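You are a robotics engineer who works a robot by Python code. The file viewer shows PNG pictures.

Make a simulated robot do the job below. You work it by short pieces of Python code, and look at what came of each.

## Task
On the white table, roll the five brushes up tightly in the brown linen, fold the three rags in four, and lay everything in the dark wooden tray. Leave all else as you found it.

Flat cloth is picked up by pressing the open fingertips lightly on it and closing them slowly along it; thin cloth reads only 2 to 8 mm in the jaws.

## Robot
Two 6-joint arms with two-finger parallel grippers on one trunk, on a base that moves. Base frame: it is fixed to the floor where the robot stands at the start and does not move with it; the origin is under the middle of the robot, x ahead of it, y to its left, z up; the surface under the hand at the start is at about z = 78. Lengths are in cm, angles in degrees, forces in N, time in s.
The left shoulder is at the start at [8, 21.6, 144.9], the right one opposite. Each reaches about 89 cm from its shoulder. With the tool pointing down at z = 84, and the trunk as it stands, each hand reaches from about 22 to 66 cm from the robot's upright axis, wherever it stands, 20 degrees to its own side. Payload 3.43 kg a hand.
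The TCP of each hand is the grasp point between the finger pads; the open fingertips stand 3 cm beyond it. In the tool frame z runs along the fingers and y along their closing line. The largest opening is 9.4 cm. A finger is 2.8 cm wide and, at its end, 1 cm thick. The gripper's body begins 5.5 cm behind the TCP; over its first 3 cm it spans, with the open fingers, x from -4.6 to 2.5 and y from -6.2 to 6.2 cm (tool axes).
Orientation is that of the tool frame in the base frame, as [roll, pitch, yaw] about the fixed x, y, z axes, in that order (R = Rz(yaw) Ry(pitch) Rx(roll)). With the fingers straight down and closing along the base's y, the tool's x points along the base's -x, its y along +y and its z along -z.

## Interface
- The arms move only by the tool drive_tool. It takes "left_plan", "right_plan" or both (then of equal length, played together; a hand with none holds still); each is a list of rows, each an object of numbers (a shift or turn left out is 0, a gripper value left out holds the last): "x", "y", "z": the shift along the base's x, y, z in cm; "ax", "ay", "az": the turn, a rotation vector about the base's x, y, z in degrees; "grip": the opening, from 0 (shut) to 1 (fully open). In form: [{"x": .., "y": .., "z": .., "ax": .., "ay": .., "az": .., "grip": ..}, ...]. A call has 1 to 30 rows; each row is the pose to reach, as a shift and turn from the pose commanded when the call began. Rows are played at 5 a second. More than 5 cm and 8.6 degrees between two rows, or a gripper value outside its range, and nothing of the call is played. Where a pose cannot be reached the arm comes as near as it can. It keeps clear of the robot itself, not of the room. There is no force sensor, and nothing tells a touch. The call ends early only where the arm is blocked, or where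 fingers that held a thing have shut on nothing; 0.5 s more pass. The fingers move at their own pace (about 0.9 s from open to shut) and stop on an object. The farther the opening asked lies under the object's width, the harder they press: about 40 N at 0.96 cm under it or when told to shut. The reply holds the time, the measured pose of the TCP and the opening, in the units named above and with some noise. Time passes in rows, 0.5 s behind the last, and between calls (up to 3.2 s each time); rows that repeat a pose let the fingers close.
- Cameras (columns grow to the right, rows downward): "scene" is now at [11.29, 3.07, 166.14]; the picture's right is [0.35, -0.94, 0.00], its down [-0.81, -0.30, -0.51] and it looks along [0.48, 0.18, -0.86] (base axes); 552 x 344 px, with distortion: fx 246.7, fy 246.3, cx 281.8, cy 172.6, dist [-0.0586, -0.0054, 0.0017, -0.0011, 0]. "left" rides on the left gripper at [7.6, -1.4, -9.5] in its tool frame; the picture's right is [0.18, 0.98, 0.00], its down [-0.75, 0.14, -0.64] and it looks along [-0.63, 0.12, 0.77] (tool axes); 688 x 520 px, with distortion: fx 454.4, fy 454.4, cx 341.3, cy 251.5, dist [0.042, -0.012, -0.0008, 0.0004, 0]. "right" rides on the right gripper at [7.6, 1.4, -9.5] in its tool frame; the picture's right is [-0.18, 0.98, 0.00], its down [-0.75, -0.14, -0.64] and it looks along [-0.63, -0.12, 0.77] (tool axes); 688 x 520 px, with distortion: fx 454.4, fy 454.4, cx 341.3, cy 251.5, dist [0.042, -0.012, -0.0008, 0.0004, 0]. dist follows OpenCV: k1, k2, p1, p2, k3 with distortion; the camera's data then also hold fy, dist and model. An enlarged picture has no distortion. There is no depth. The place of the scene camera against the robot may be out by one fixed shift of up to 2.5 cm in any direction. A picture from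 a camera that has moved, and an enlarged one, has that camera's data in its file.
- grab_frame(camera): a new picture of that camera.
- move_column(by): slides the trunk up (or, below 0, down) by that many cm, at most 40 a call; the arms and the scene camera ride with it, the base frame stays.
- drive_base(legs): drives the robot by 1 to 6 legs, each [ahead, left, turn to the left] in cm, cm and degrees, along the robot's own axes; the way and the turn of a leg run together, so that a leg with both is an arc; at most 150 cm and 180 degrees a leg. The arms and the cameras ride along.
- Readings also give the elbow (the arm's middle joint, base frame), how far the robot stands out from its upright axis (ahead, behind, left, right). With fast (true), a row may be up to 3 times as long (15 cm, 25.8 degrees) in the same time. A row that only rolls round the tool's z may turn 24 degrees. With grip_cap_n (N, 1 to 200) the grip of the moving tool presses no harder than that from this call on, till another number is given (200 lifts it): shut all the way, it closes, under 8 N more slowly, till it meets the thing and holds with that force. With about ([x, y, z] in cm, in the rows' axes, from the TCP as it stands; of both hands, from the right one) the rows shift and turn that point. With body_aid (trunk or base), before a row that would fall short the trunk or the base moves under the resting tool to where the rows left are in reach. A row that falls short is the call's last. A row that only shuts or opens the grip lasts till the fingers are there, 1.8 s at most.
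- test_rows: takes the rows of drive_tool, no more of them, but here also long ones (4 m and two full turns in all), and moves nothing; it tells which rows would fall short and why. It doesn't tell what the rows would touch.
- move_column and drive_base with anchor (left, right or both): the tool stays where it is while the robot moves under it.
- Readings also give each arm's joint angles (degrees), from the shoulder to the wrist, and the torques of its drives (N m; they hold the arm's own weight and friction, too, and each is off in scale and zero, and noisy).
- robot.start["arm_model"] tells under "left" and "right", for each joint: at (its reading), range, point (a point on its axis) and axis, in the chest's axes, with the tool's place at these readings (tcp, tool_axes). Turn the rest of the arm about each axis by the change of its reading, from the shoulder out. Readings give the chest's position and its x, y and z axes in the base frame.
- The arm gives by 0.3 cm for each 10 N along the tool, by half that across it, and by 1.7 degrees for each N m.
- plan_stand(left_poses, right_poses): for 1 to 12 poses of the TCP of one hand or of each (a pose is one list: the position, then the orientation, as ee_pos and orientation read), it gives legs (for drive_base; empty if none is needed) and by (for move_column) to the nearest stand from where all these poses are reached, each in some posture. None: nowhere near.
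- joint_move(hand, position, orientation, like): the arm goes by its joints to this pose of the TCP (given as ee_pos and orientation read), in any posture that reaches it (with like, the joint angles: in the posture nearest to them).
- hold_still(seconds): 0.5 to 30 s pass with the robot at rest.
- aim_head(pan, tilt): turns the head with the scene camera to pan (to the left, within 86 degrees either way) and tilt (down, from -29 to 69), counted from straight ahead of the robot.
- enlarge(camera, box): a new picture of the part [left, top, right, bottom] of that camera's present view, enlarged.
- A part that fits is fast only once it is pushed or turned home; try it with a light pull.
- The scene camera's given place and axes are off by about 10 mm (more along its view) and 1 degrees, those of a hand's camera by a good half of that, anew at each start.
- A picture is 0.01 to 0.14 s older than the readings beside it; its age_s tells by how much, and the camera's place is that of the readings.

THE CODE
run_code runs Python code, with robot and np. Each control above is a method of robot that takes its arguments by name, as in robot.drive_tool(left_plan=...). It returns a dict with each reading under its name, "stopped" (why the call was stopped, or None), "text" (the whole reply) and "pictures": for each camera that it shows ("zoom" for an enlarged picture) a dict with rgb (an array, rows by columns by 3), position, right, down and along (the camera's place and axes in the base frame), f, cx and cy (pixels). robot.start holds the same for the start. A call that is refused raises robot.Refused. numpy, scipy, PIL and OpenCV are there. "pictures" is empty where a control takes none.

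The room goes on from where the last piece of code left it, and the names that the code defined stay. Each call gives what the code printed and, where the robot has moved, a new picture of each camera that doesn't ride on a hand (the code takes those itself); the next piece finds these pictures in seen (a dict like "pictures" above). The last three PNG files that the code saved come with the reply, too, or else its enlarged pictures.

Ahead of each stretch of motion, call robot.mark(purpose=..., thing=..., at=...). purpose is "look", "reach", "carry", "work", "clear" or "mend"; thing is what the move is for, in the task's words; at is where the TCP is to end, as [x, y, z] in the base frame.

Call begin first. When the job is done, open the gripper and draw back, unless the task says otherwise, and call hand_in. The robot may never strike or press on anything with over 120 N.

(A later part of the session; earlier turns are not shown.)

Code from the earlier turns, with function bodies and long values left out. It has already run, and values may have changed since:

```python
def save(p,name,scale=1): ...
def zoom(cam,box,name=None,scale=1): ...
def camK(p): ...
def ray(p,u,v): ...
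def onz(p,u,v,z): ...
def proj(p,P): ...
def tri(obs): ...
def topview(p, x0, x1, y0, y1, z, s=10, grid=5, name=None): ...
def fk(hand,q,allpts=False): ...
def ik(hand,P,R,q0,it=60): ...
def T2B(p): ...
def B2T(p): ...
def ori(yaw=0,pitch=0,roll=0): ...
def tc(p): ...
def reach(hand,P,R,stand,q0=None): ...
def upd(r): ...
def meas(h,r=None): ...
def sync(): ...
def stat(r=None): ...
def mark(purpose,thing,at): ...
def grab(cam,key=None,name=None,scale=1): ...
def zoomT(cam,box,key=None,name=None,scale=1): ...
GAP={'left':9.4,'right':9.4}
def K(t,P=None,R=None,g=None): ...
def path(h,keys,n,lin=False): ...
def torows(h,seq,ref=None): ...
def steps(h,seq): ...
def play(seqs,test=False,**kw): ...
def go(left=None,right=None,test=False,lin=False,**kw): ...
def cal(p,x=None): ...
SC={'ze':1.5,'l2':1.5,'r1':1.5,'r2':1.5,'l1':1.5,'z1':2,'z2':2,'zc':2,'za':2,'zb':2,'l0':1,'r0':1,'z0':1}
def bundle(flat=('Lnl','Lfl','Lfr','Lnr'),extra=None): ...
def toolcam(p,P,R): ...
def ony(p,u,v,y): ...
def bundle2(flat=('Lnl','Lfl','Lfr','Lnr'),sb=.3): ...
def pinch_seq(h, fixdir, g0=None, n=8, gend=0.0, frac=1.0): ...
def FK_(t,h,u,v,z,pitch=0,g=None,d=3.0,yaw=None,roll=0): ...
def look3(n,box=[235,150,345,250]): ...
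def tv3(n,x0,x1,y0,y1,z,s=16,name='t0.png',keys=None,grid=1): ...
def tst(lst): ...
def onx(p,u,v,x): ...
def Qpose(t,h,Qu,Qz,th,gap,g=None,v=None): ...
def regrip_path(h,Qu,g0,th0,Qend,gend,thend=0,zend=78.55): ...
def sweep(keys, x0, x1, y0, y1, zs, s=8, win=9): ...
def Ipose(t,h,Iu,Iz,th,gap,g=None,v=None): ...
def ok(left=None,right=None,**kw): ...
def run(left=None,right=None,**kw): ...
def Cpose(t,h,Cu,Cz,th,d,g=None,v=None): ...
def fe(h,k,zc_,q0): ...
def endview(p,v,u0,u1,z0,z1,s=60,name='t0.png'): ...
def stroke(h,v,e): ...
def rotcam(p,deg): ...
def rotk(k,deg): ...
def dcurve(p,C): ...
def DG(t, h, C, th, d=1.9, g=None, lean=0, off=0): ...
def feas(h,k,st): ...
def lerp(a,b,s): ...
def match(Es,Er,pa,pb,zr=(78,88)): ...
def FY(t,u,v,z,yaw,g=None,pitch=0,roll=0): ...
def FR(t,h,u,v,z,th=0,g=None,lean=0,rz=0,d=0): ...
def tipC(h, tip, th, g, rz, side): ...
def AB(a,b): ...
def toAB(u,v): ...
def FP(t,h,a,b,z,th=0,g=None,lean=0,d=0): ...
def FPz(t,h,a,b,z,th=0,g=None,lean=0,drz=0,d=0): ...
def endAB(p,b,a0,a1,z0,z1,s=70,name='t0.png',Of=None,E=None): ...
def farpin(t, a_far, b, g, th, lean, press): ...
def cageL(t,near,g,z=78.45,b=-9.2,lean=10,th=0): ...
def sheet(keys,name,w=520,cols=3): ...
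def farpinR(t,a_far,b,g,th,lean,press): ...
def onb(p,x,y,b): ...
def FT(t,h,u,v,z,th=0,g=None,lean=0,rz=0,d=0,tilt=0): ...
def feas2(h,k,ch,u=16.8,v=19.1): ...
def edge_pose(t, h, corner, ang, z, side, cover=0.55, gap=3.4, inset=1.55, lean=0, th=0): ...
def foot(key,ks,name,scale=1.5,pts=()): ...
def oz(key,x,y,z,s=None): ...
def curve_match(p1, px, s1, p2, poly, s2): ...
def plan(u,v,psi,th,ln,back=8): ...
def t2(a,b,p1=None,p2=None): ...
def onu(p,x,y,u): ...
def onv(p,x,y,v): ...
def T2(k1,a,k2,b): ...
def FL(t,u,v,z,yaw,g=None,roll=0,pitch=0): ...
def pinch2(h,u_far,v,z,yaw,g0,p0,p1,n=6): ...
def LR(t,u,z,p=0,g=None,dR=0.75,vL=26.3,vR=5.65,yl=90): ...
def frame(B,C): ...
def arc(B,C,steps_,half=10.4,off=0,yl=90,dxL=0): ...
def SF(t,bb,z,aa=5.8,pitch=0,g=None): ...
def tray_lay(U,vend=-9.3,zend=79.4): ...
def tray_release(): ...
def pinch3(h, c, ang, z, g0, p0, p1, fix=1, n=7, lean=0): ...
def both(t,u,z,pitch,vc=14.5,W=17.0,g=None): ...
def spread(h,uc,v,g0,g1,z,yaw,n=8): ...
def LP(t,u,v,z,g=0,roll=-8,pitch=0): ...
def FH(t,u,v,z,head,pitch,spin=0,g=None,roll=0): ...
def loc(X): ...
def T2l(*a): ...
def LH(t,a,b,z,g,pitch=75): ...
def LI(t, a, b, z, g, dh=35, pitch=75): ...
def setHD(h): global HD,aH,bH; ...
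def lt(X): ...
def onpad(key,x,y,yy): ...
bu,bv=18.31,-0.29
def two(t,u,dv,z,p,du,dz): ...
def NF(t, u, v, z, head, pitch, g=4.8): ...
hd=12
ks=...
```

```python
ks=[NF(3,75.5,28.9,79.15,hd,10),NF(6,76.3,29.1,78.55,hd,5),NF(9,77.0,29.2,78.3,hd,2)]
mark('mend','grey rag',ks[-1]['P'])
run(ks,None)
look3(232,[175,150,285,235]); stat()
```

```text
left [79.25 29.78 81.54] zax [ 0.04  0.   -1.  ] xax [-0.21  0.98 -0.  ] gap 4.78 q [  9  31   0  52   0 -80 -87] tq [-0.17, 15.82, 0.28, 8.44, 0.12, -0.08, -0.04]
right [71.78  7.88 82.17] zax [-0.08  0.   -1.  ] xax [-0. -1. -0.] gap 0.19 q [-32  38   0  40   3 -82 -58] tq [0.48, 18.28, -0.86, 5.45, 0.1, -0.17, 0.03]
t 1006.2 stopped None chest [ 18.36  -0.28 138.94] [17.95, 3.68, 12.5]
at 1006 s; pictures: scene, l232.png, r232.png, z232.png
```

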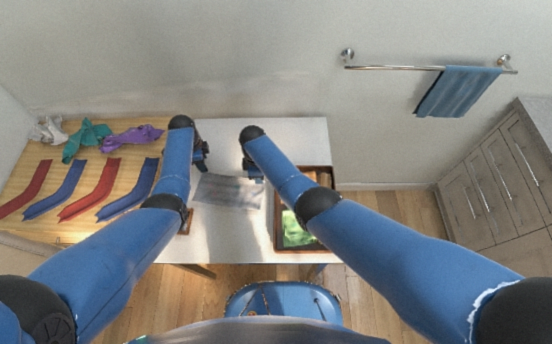

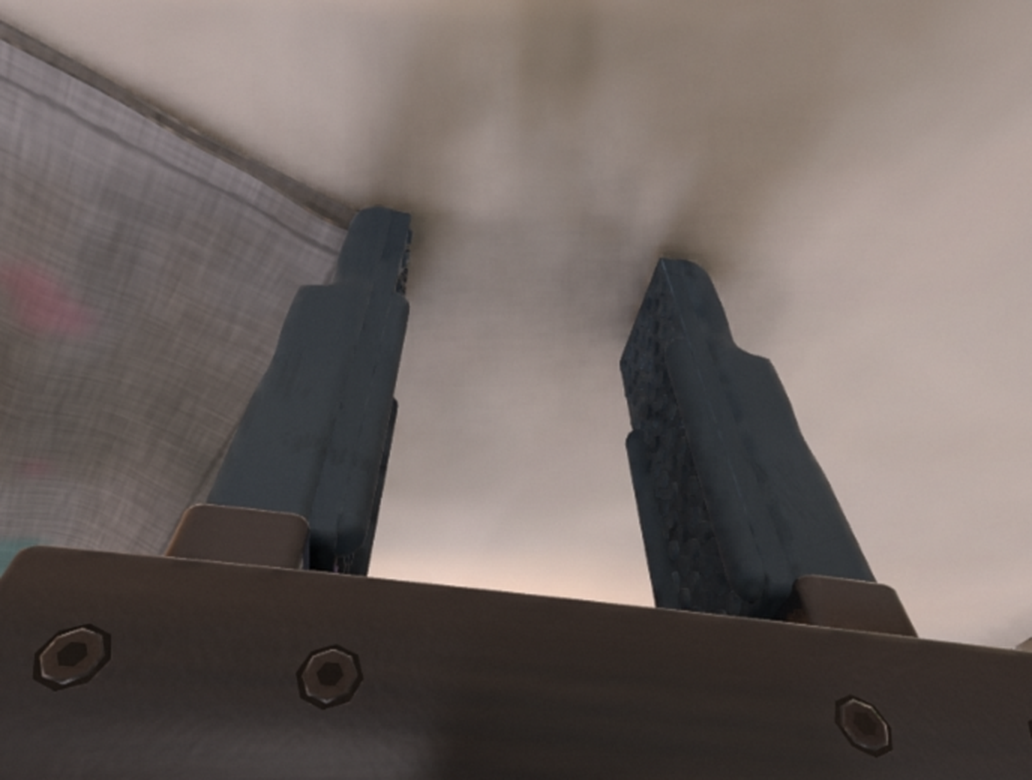

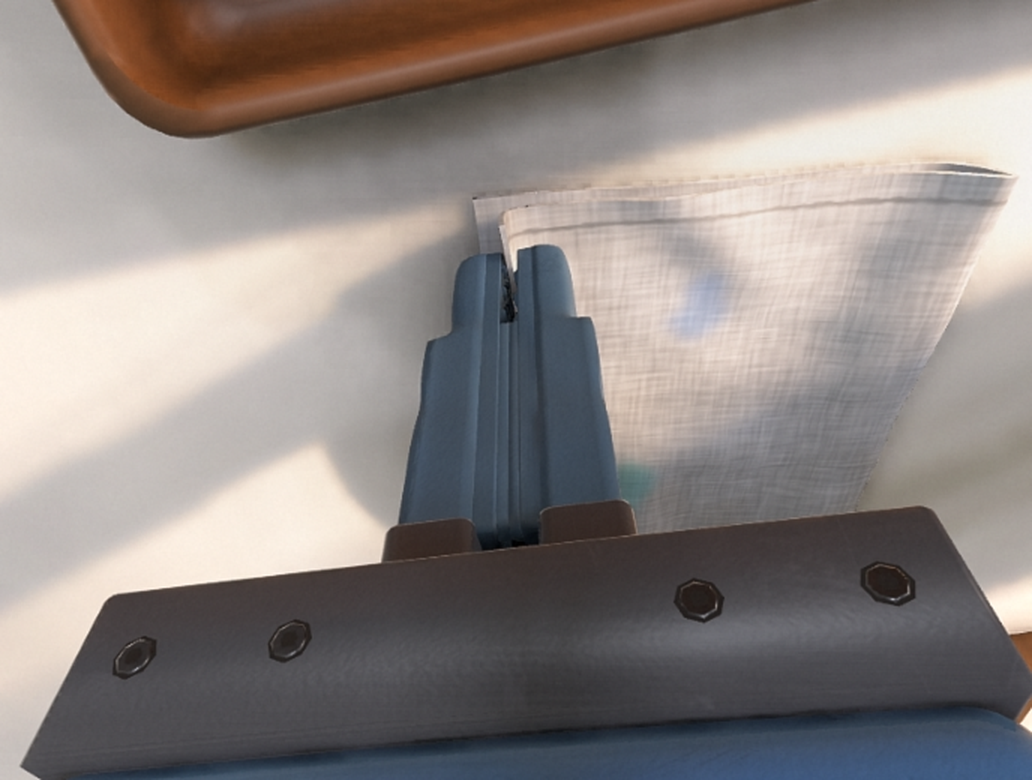

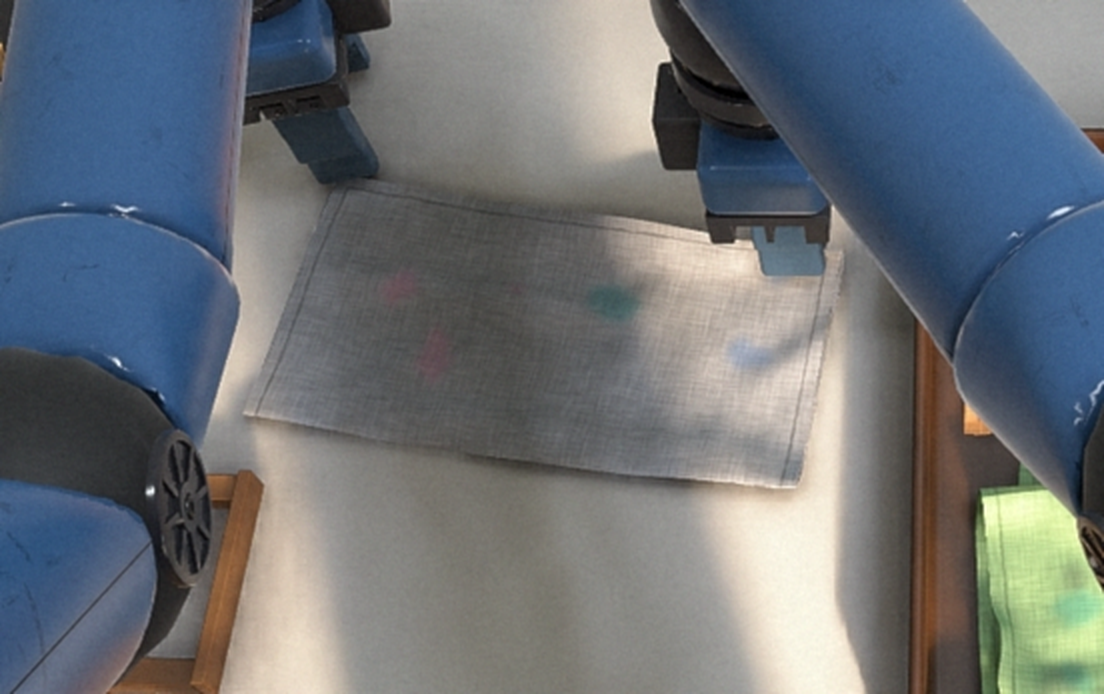

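```python
GAP['right']=0.19
Rk=[FY(4,72.9,7.9,79.0,90,g=3.0,pitch=-4),FY(7,74.2,7.8,78.75,90,g=3.0,pitch=-3),FY(11,74.4,8.2,82.5,90,g=3.4,pitch=0),FY(19,71,13,88,40,g=5.0),FY(27,68.2,18.9,90,-10,g=5.8)]
Lk=[NF(3,77.2,29.3,79.5,hd,2),FY(9,78,32,86,-82,g=4.8),FY(22,63,37,95,-90,g=2,pitch=5),FY(27,63,37,95,-90,g=2,pitch=5)]
print(ok(Lk,Rk))
for ch in [138.9,134,132,130]:
    print(ch,feas2('right',FY(0,68.2,18.9,78.0,-10),ch,bu,bv),feas2('right',FL(0,69.5,-10.8,80.6,0,roll=42),ch,bu,bv),feas2('right',FY(0,69.5,16,90,0,roll=15),ch,bu,bv),feas2('right',FY(0,69.5,-15,88,0,roll=30),ch,bu,bv))
```

```text
left hand would fall short: row 18, 19, 20, 21, 22, 23, 24, 25, 26, 27 (row 18: joint 5 at its end (1 is at the shoulder); short by 1.5 cm and 1.0 degrees; the last pose is in reach with the trunk moved by 5.0 cm; with body_aid the robot looks for a place from which the rows are in reach)
False
138.9 (array([-44,  47,   0,  23,   0, -69,  54]), np.float64(1.03)) (array([  6,  13,   0,  73,  42, -91,  -7]), np.float64(0.0)) (array([-36,  31,   0,  71,  12, -93,  38]), np.float64(0.0)) (array([   6,   13,    0,   91,   31, -105,    1]), np.float64(0.0))
134 (array([-44,  44,   0,  37,   0, -80,  54]), np.float64(0.0)) (array([  6,  13,   0,  83,  42, -98,  -1]), np.float64(0.0)) (array([ -36,   32,    0,   78,   12, -101,   40]), np.float64(0.0)) (array([   6,   15,    0,   98,   32, -112,    6]), np.float64(0.0))
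132 (array([-44,  42,   0,  43,   0, -86,  54]), np.float64(0.0)) (array([   6,   13,    0,   86,   43, -101,    2]), np.float64(0.0)) (array([ -36,   33,    0,   80,   12, -104,   40]), np.float64(0.0)) (array([   6,   15,    0,  100,   33, -115,    8]), np.float64(0.0))
130 (array([-44,  41,   0,  49,   0, -90,  54]), np.float64(0.0)) (array([   6,   13,    0,   90,   43, -103,    4]), np.float64(0.01)) (array([ -36,   34,    0,   82,   13, -107,   41]), np.float64(0.0)) (array([   6,   17,    0,  102,   34, -115,   10]), np.float64(1.4))
at 1006 s; pictures: scene
```

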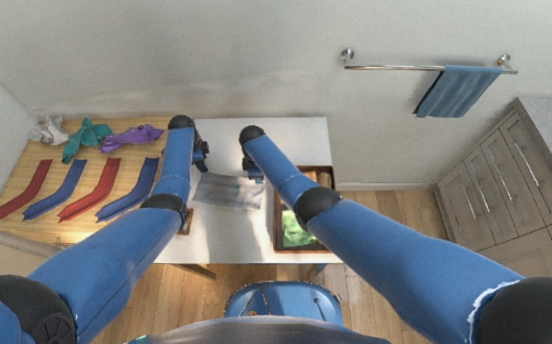

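```python
Rk=[FY(4,72.9,7.9,79.0,90,g=3.0,pitch=-4),FY(7,74.2,7.8,78.75,90,g=3.0,pitch=-3),FY(11,74.4,8.2,82.5,90,g=3.4,pitch=0),FY(19,71,13,86.5,40,g=5.0),FY(27,68.2,18.9,88,-10,g=5.8)]
Lk=[NF(3,77.2,29.3,79.5,hd,2),FY(9,78,32,85,-82,g=4.8,pitch=4),FY(20,71,39,91,-90,g=2,pitch=10),FY(27,71,39,91,-90,g=2,pitch=10)]
mark('reach','grey rag',Rk[-1]['P']-[0,0,4])
if run(Lk,Rk):
    upd(robot.move_column(by=-4)); sync()
look3(233,[175,150,285,235]); stat()
```

```text
left [70.48 39.06 90.12] zax [ 0.17 -0.   -0.99] xax [-0.  1. -0.] gap 1.94 q [  24   16    0   97    4 -104 -112] tq [-0.16, 12.73, 0.42, 8.07, 0.08, 0.39, -0.03]
right [68.22 18.91 87.08] zax [-0. -0. -1.] xax [-0.99  0.17  0.  ] gap 5.78 q [-44  41   0  51   0 -92  54] tq [0.44, 18.84, -0.85, 5.86, 0.01, 0.06, 0.03]
t 1013.2 stopped None chest [ 18.27  -0.29 134.9 ] [17.95, 3.68, 12.5]
at 1013 s; pictures: scene, l233.png, r233.png, z233.png
```

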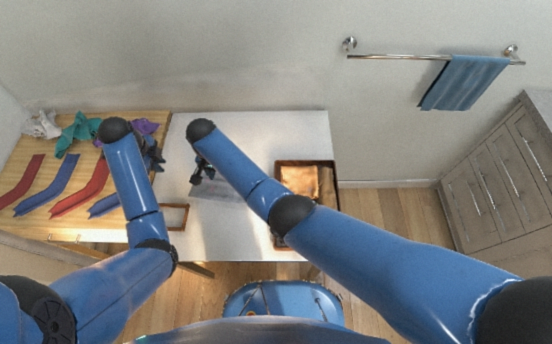

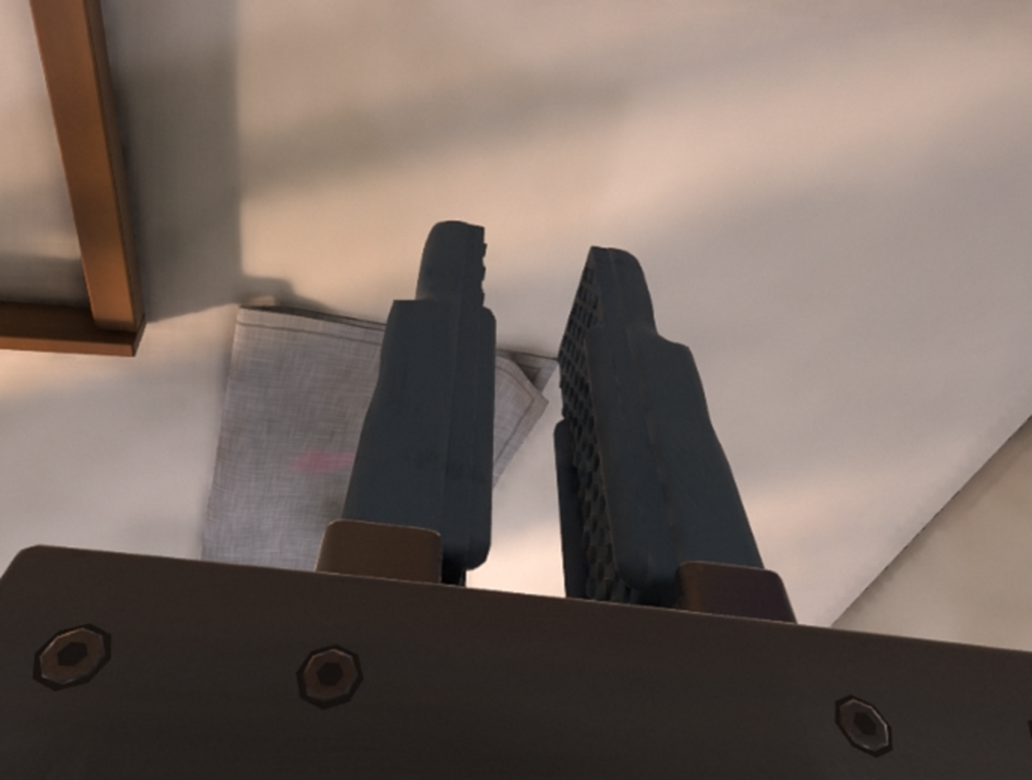

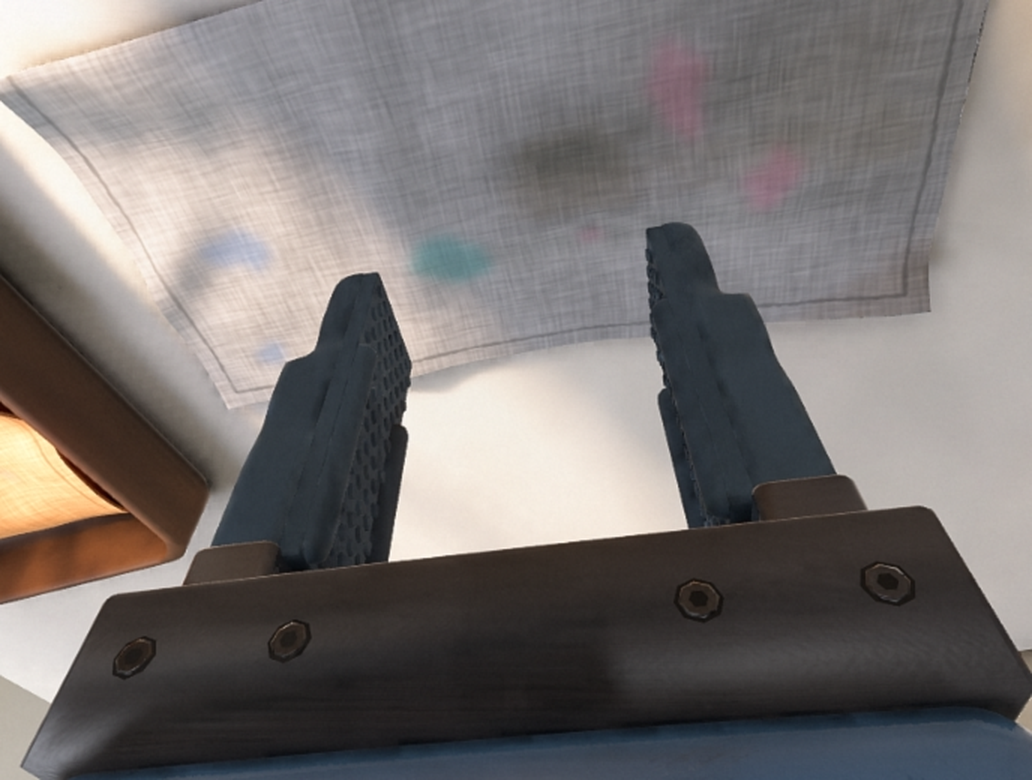

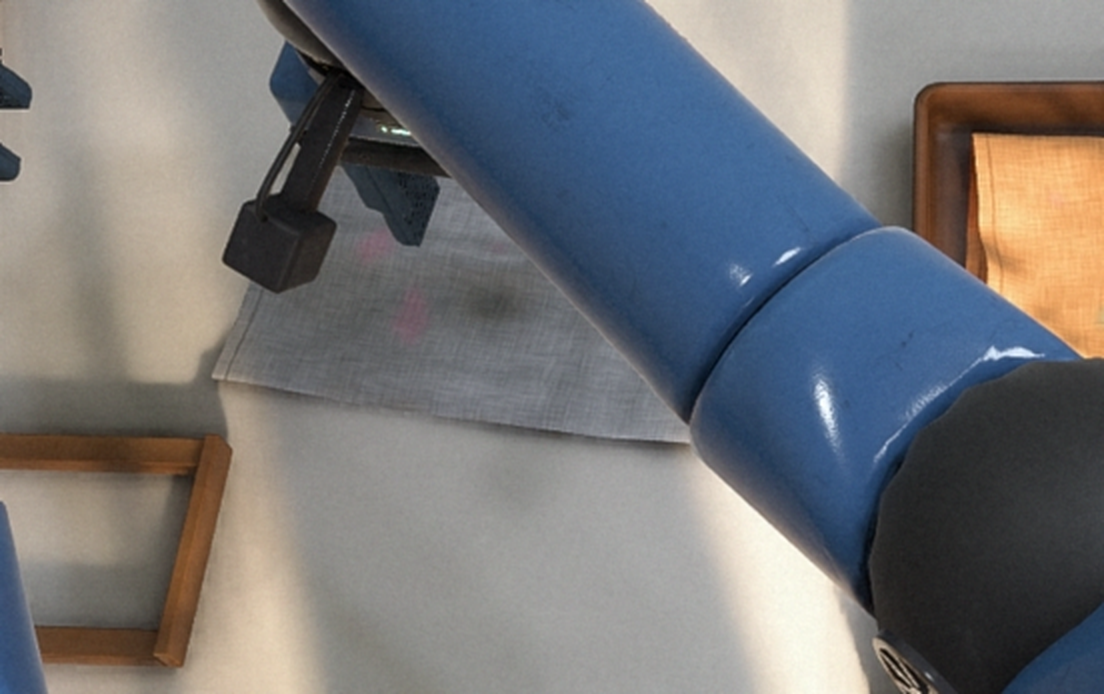

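```python
pts={'Ctop':oz('r233',229,408,78.4),'foldR':oz('r233',-6,81,78.5),'Dtop':oz('r233',930,311,79.0),'farmid':oz('r233',560,346,78.3),'Lside':oz('r233',985,5,78.3),'Rside':oz('r233',130,253,78.3),
'foldL':oz('l233',240,307,78.4),'D':oz('l233',558,360,78.2),'foldLz':oz('z233',213,377,78.4),'foldmidz':oz('z233',500,427,78.4),'foldr':oz('r233',250,2,78.5)}
for k,v in pts.items(): print(k,v)
print(T2('l233',(548,402),'r233',(930,311)))
zoomT('scene',[268,152,345,215],'t233','t233.png',2); SC['t233']=2
```

```text
Ctop [72.57  5.76 78.4 ]
foldR [60.7  7.1 78.5]
Dtop [76.29 29.82 79.  ]
farmid [74.09 18.25 78.3 ]
Lside [67.69 31.1  78.3 ]
Rside [66.02  6.74 78.3 ]
foldL [64.11 31.79 78.4 ]
D [75.98 29.88 78.2 ]
foldLz [64.12 31.77 78.4 ]
foldmidz [61.83 19.4  78.4 ]
foldr [61.34 14.37 78.5 ]
(array([75.28, 29.32, 80.11]), [0.01, 0.01])
at 1013 s; pictures: t233.png
```

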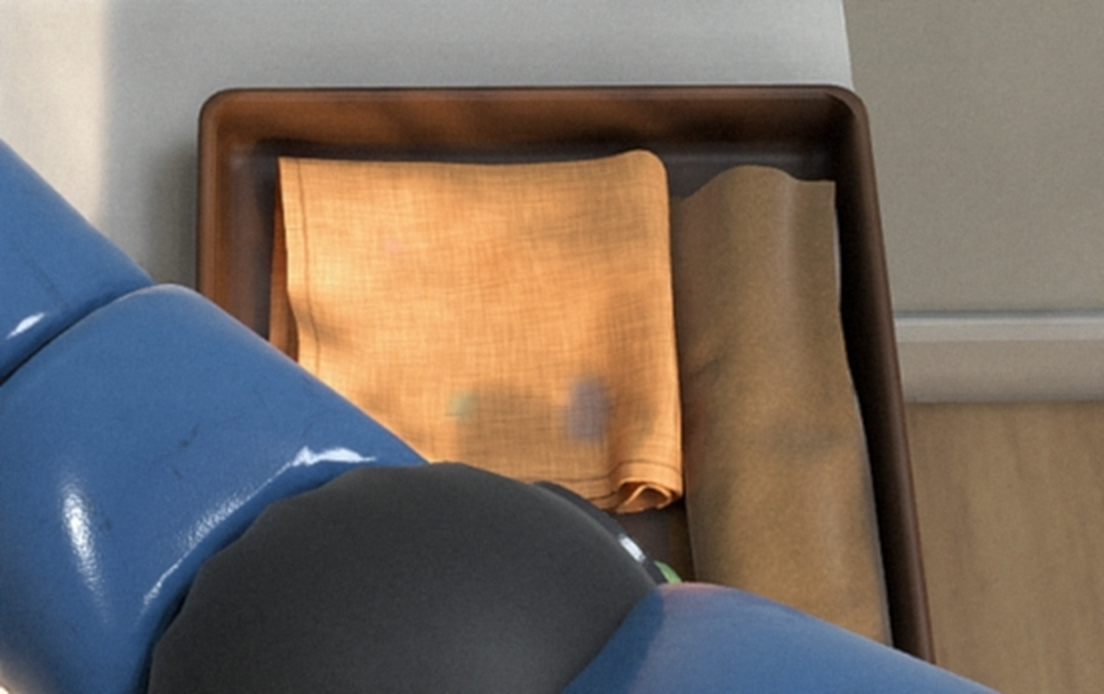

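```python
GAP['right']=5.8
k=FY(9,68.1,19.05,78.02,-8,g=5.8)
mark('reach','grey rag',k['P'])
run(None,[FY(6,68.1,19.05,79.0,-8,g=5.8),k])
mark('work','grey rag',k['P'])
play({'right':pinch_seq('right',[0,0,0],n=10)},grip_cap_n=200)
stat()
look3(234,[175,150,285,235])
```

```text
left [70.47 39.05 90.09] zax [ 0.17 -0.   -0.99] xax [-0.  1. -0.] gap 1.94 q [  24   16    0   97    4 -104 -112] tq [-0.79, 12.45, 0.23, 8.31, 0.12, 0.28, 0.0]
right [68.12 19.09 81.19] zax [ 0.  0. -1.] xax [-0.99  0.14 -0.  ] gap 0.38 q [-44  44   0  34   0 -78  52] tq [0.32, 17.71, -0.87, 5.03, 0.07, 0.06, 0.03]
t 1029.1 stopped None chest [ 18.28  -0.29 134.9 ] [17.95, 3.68, 12.5]
at 1029 s; pictures: scene, l234.png, r234.png, z234.png
```

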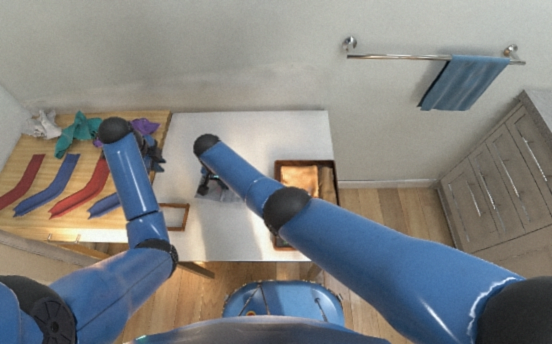

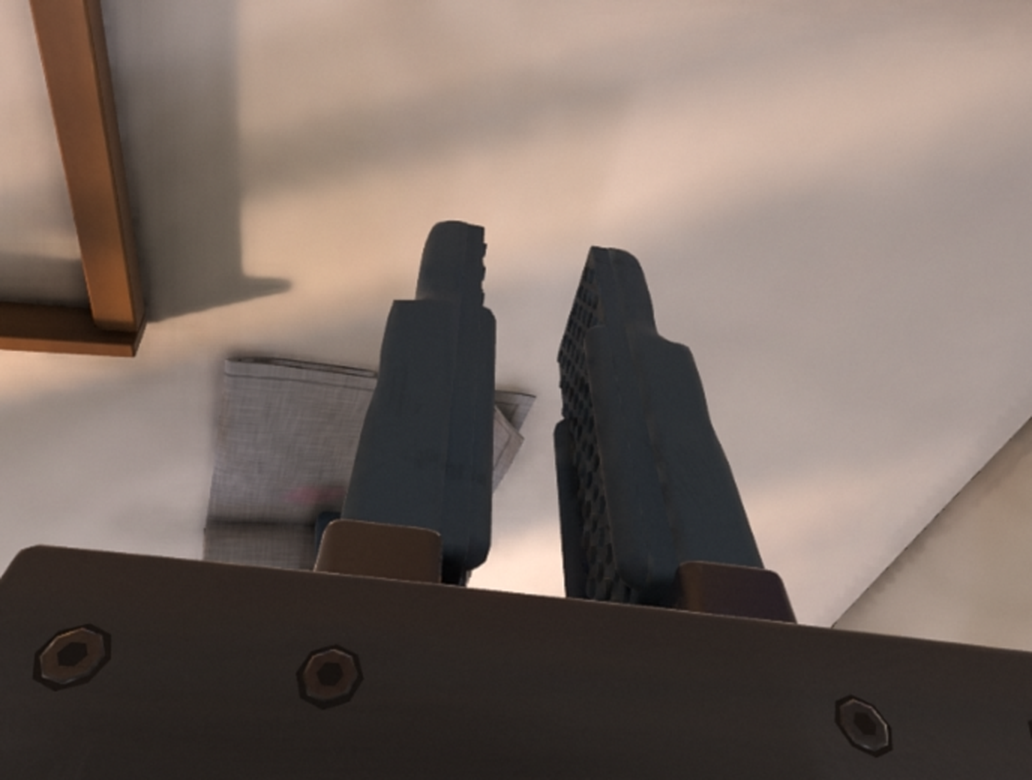

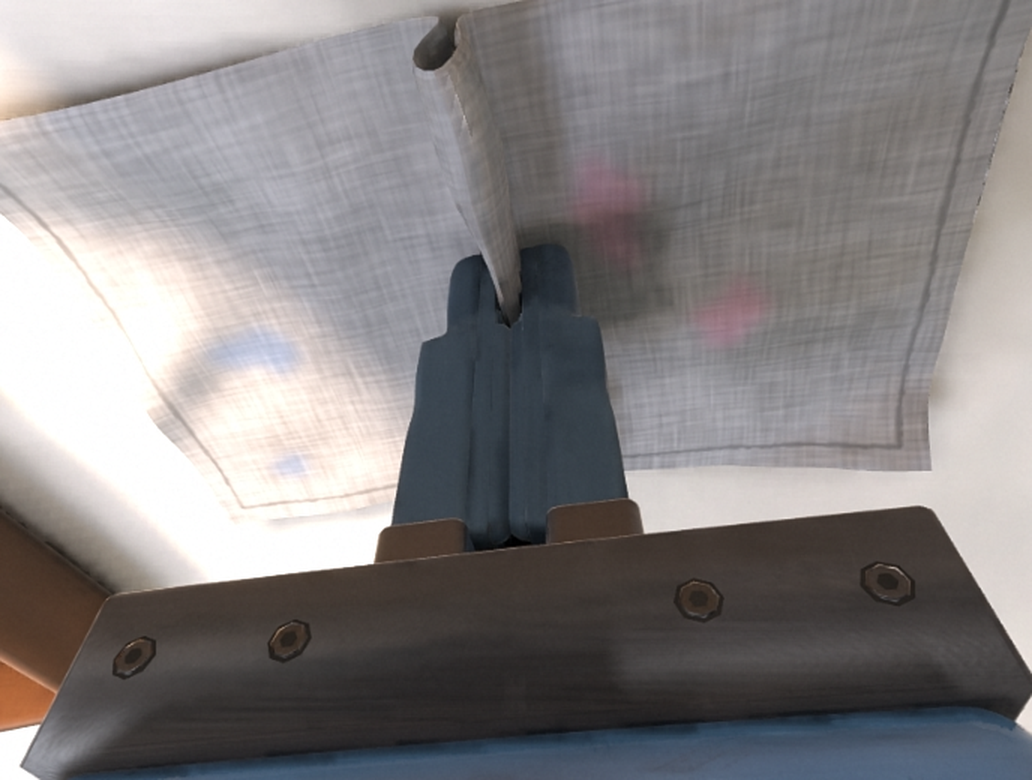

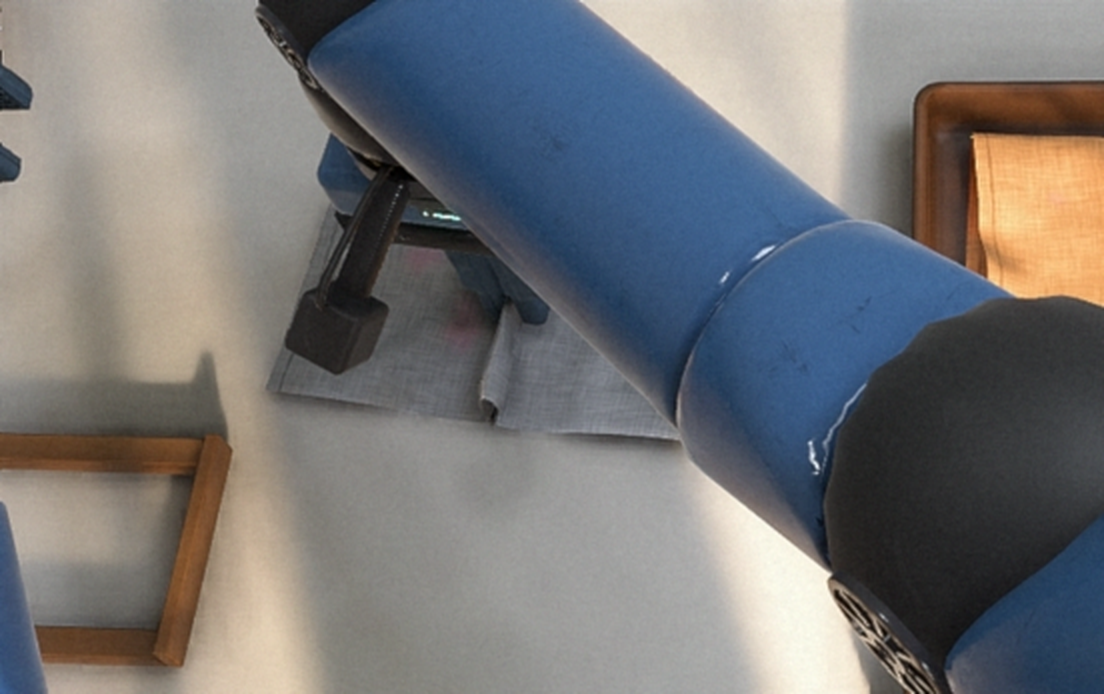

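```python
ks=[FY(10,68.3,19.0,85.0,-6),FY(18,68.8,18.8,90.0,-2)]
mark('work','grey rag',ks[-1]['P'])
run(None,ks)
stat()
look3(235,[165,140,275,225])
```

```text
left [70.51 39.07 90.07] zax [ 0.17 -0.   -0.99] xax [-0.  1. -0.] gap 1.94 q [  24   16    0   97    4 -104 -112] tq [-0.58, 12.65, 0.2, 8.26, 0.1, 0.27, 0.03]
right [68.82 18.83 92.99] zax [ 0.    0.01 -1.  ] xax [-1.    0.04 -0.  ] gap 0.38 q [ -44   42    0   61    0 -102   46] tq [0.25, 19.54, -0.84, 6.0, 0.05, -0.11, -0.02]
t 1032.9 stopped None chest [ 18.32  -0.28 134.9 ] [17.95, 3.68, 12.5]
at 1034 s; pictures: scene, l235.png, r235.png, z235.png
```

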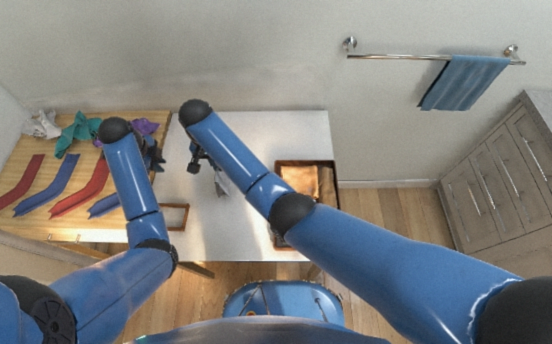

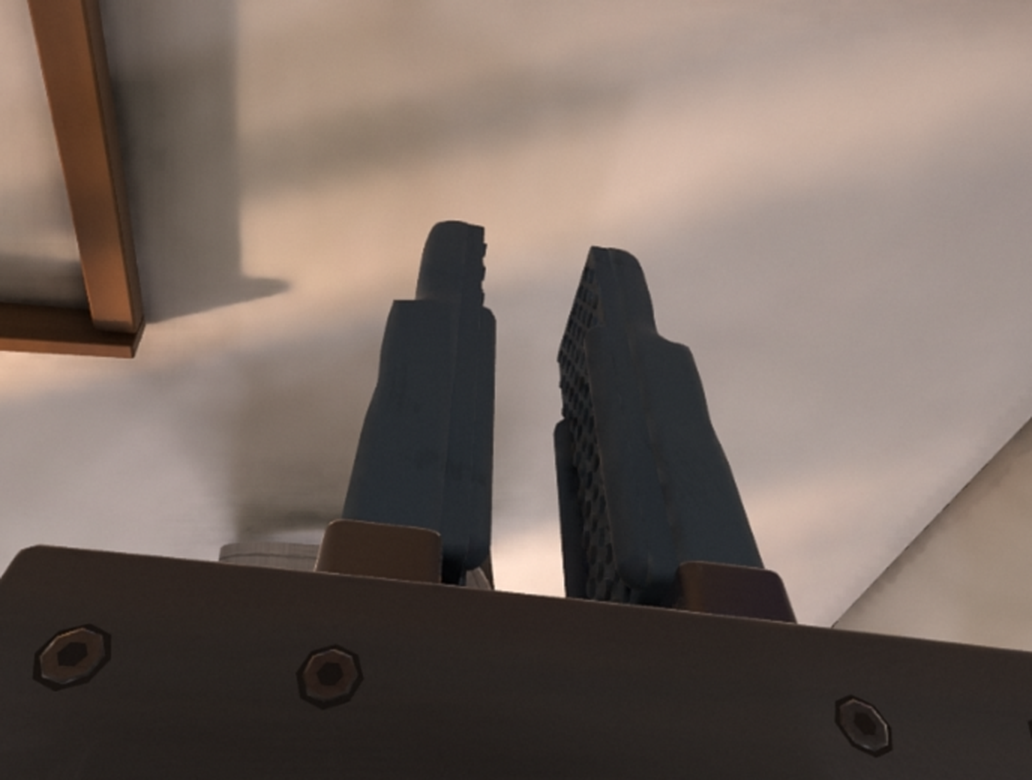

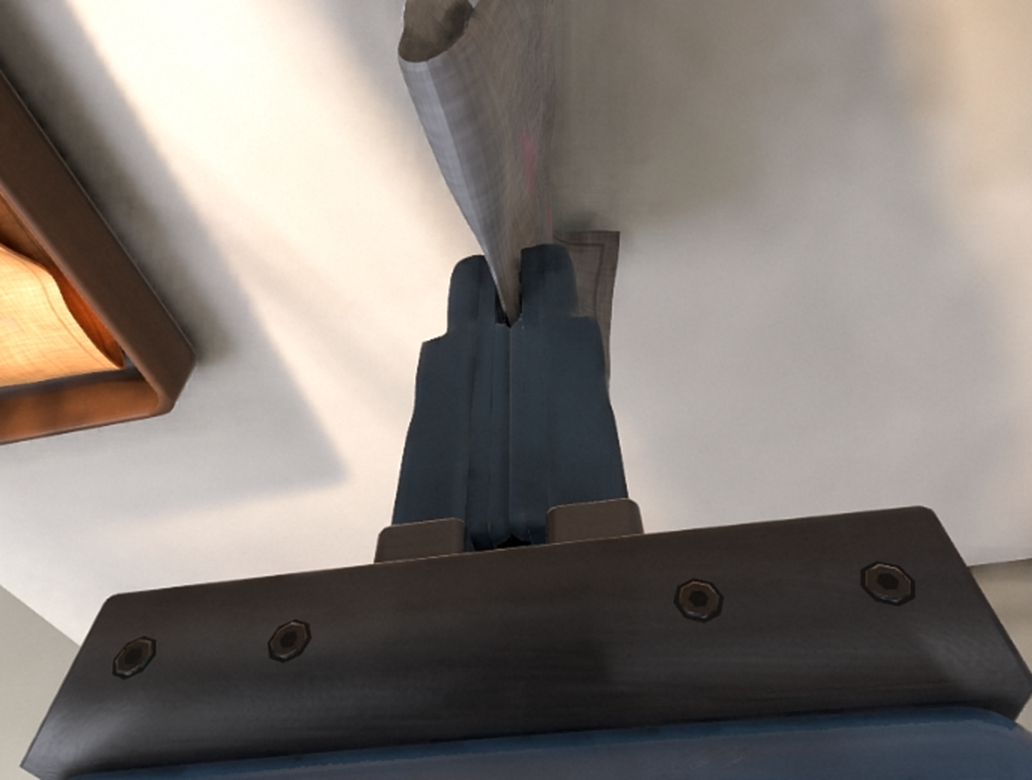

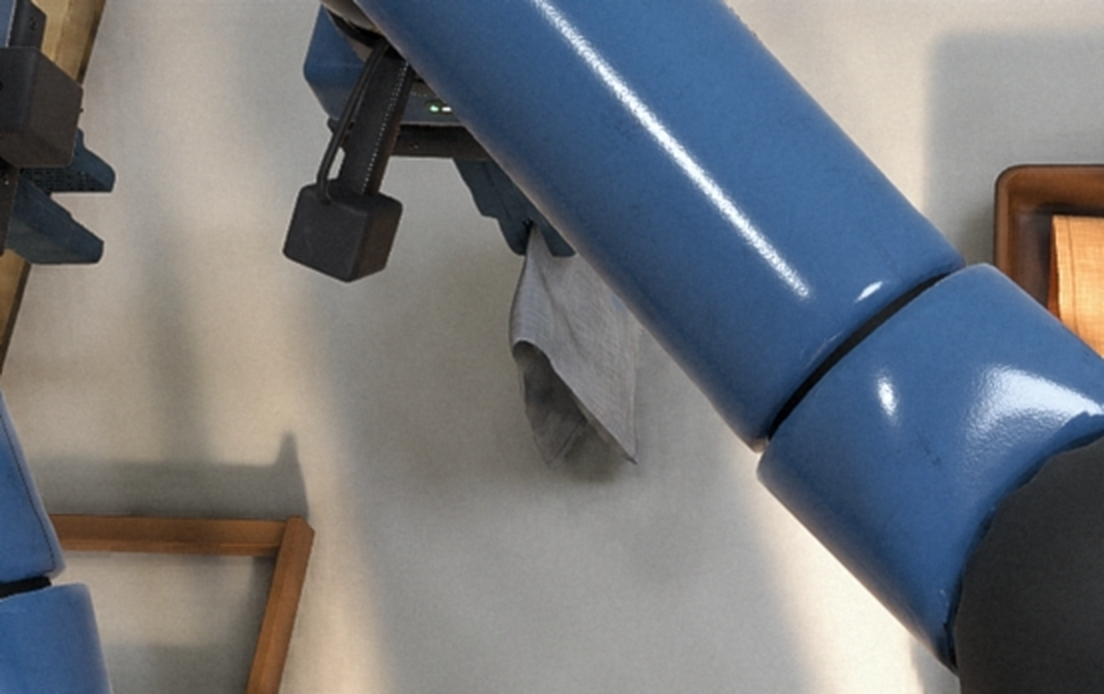

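```python
U=69.0
ks=[FY(4,U,17.0,89.7,0,roll=16),FY(8,U,14.0,87.5,0,roll=24),FY(12,U,10.3,86.2,0,roll=30),FY(16,U,6.5,84.8,0,roll=34)]
mark('carry','grey rag',FL(0,U,-10.5,80.3,0,roll=42)['P'])
run(None,ks)
stat()
look3(236,[205,145,315,230])
```

```text
left [70.51 39.07 90.07] zax [ 0.17 -0.   -0.99] xax [-0.  1. -0.] gap 1.94 q [  24   16    0   97    4 -104 -112] tq [-0.47, 12.56, 0.35, 8.47, 0.1, 0.3, -0.04]
right [69.05  4.84 87.32] zax [ 0.    0.56 -0.83] xax [-1.    0.01  0.  ] gap 0.38 q [-20  16   0  86  32 -90  23] tq [0.46, 12.4, -0.84, 6.62, 0.62, 0.16, 0.07]
t 1037.3 stopped None chest [ 18.33  -0.29 134.9 ] [17.95, 3.68, 12.5]
at 1037 s; pictures: scene, l236.png, r236.png, z236.png
```

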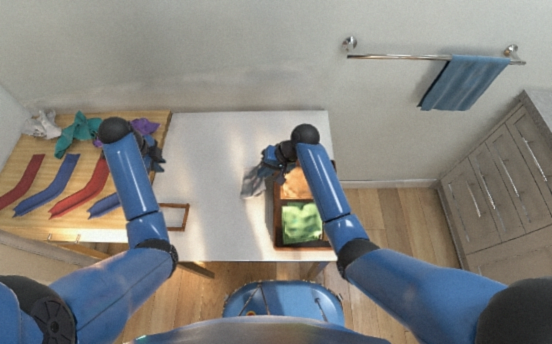

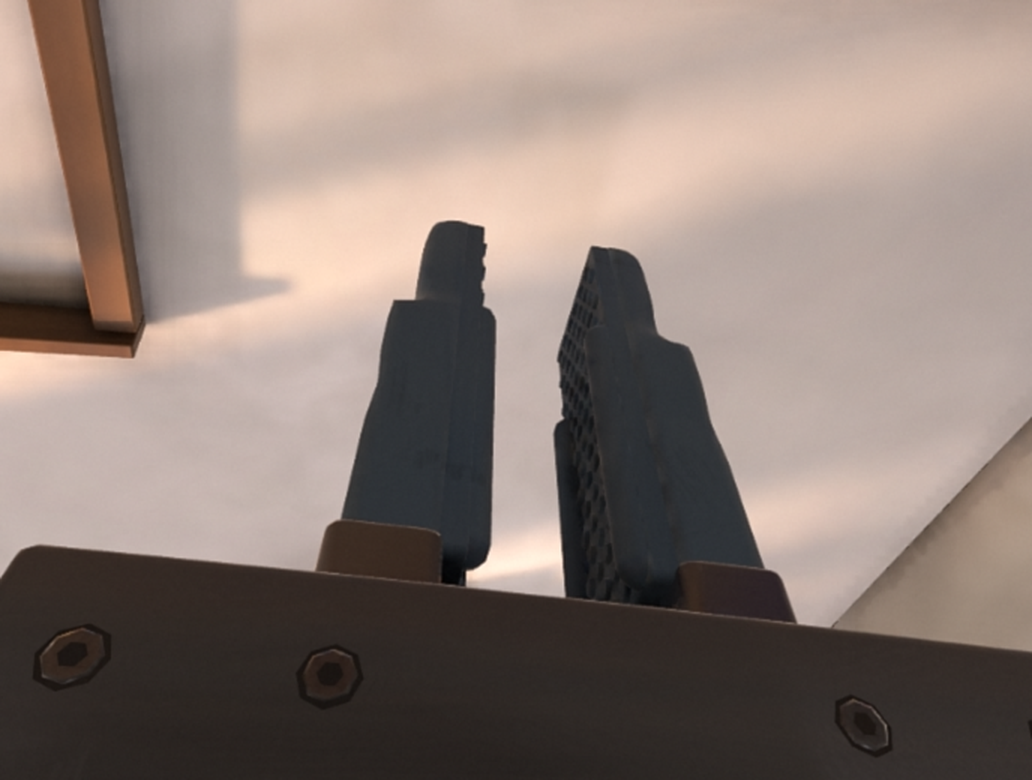

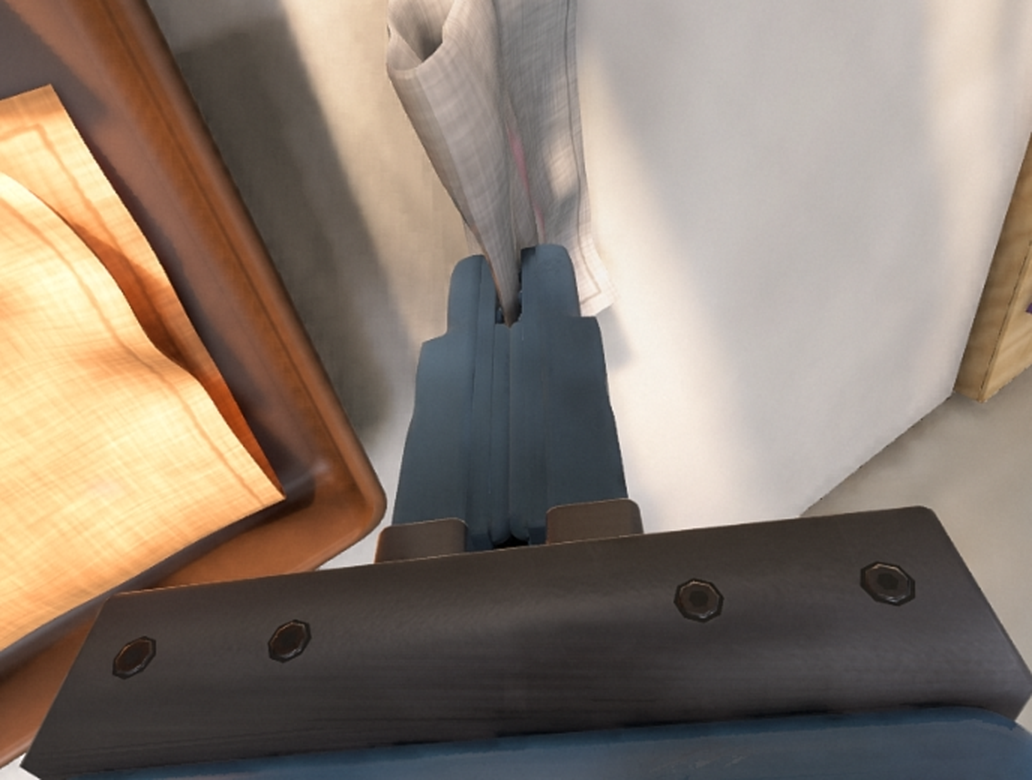

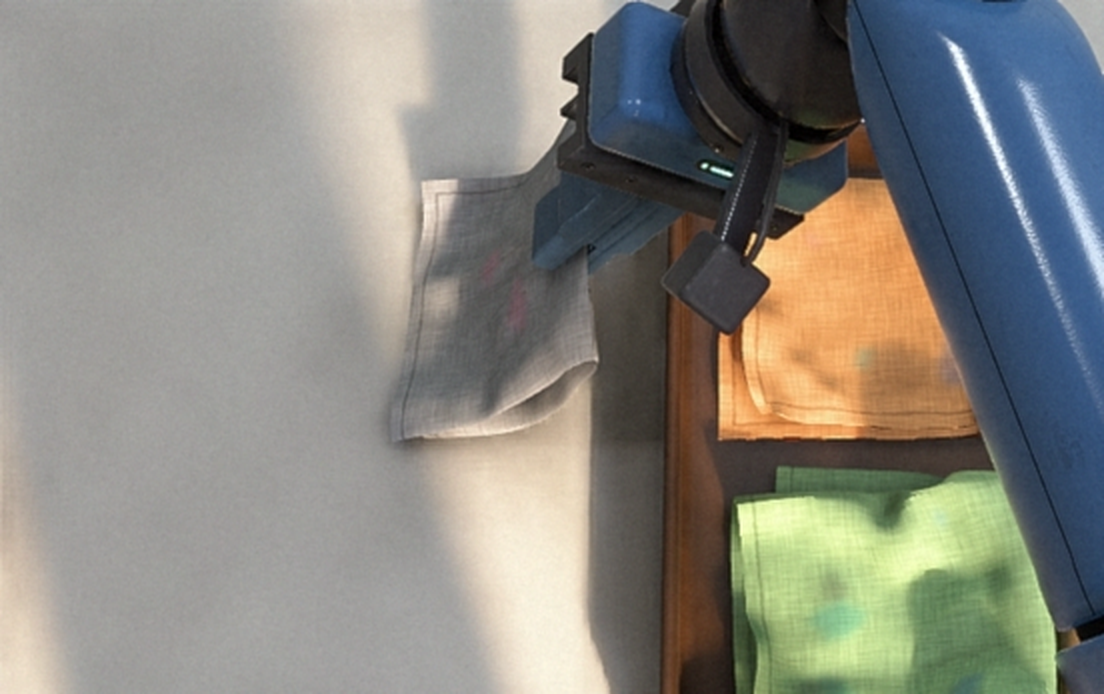

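```python
ks=[FY(5,U,0.5,84.2,0,roll=39),FY(9,U,-4,83.5,0,roll=42),FY(13,U,-8,82.6,0,roll=42),FL(18,U,-10.6,80.3,0,roll=42)]
run(None,ks)
stat()
look3(237,[235,150,345,235])
```

```text
left [70.51 39.07 90.06] zax [ 0.17 -0.   -0.99] xax [-0.  1. -0.] gap 1.94 q [  24   16    0   97    4 -104 -112] tq [-0.68, 12.77, 0.34, 8.3, 0.1, 0.29, -0.03]
right [ 69.03 -12.6   83.31] zax [ 0.    0.67 -0.74] xax [-1.  0. -0.] gap 0.38 q [  6  12   0  82  42 -96  -2] tq [0.5, 11.54, -0.88, 6.15, 0.84, -0.06, 0.03]
t 1041.2 stopped None chest [ 18.32  -0.28 134.9 ] [17.95, 3.68, 12.5]
at 1041 s; pictures: scene, l237.png, r237.png, z237.png
```

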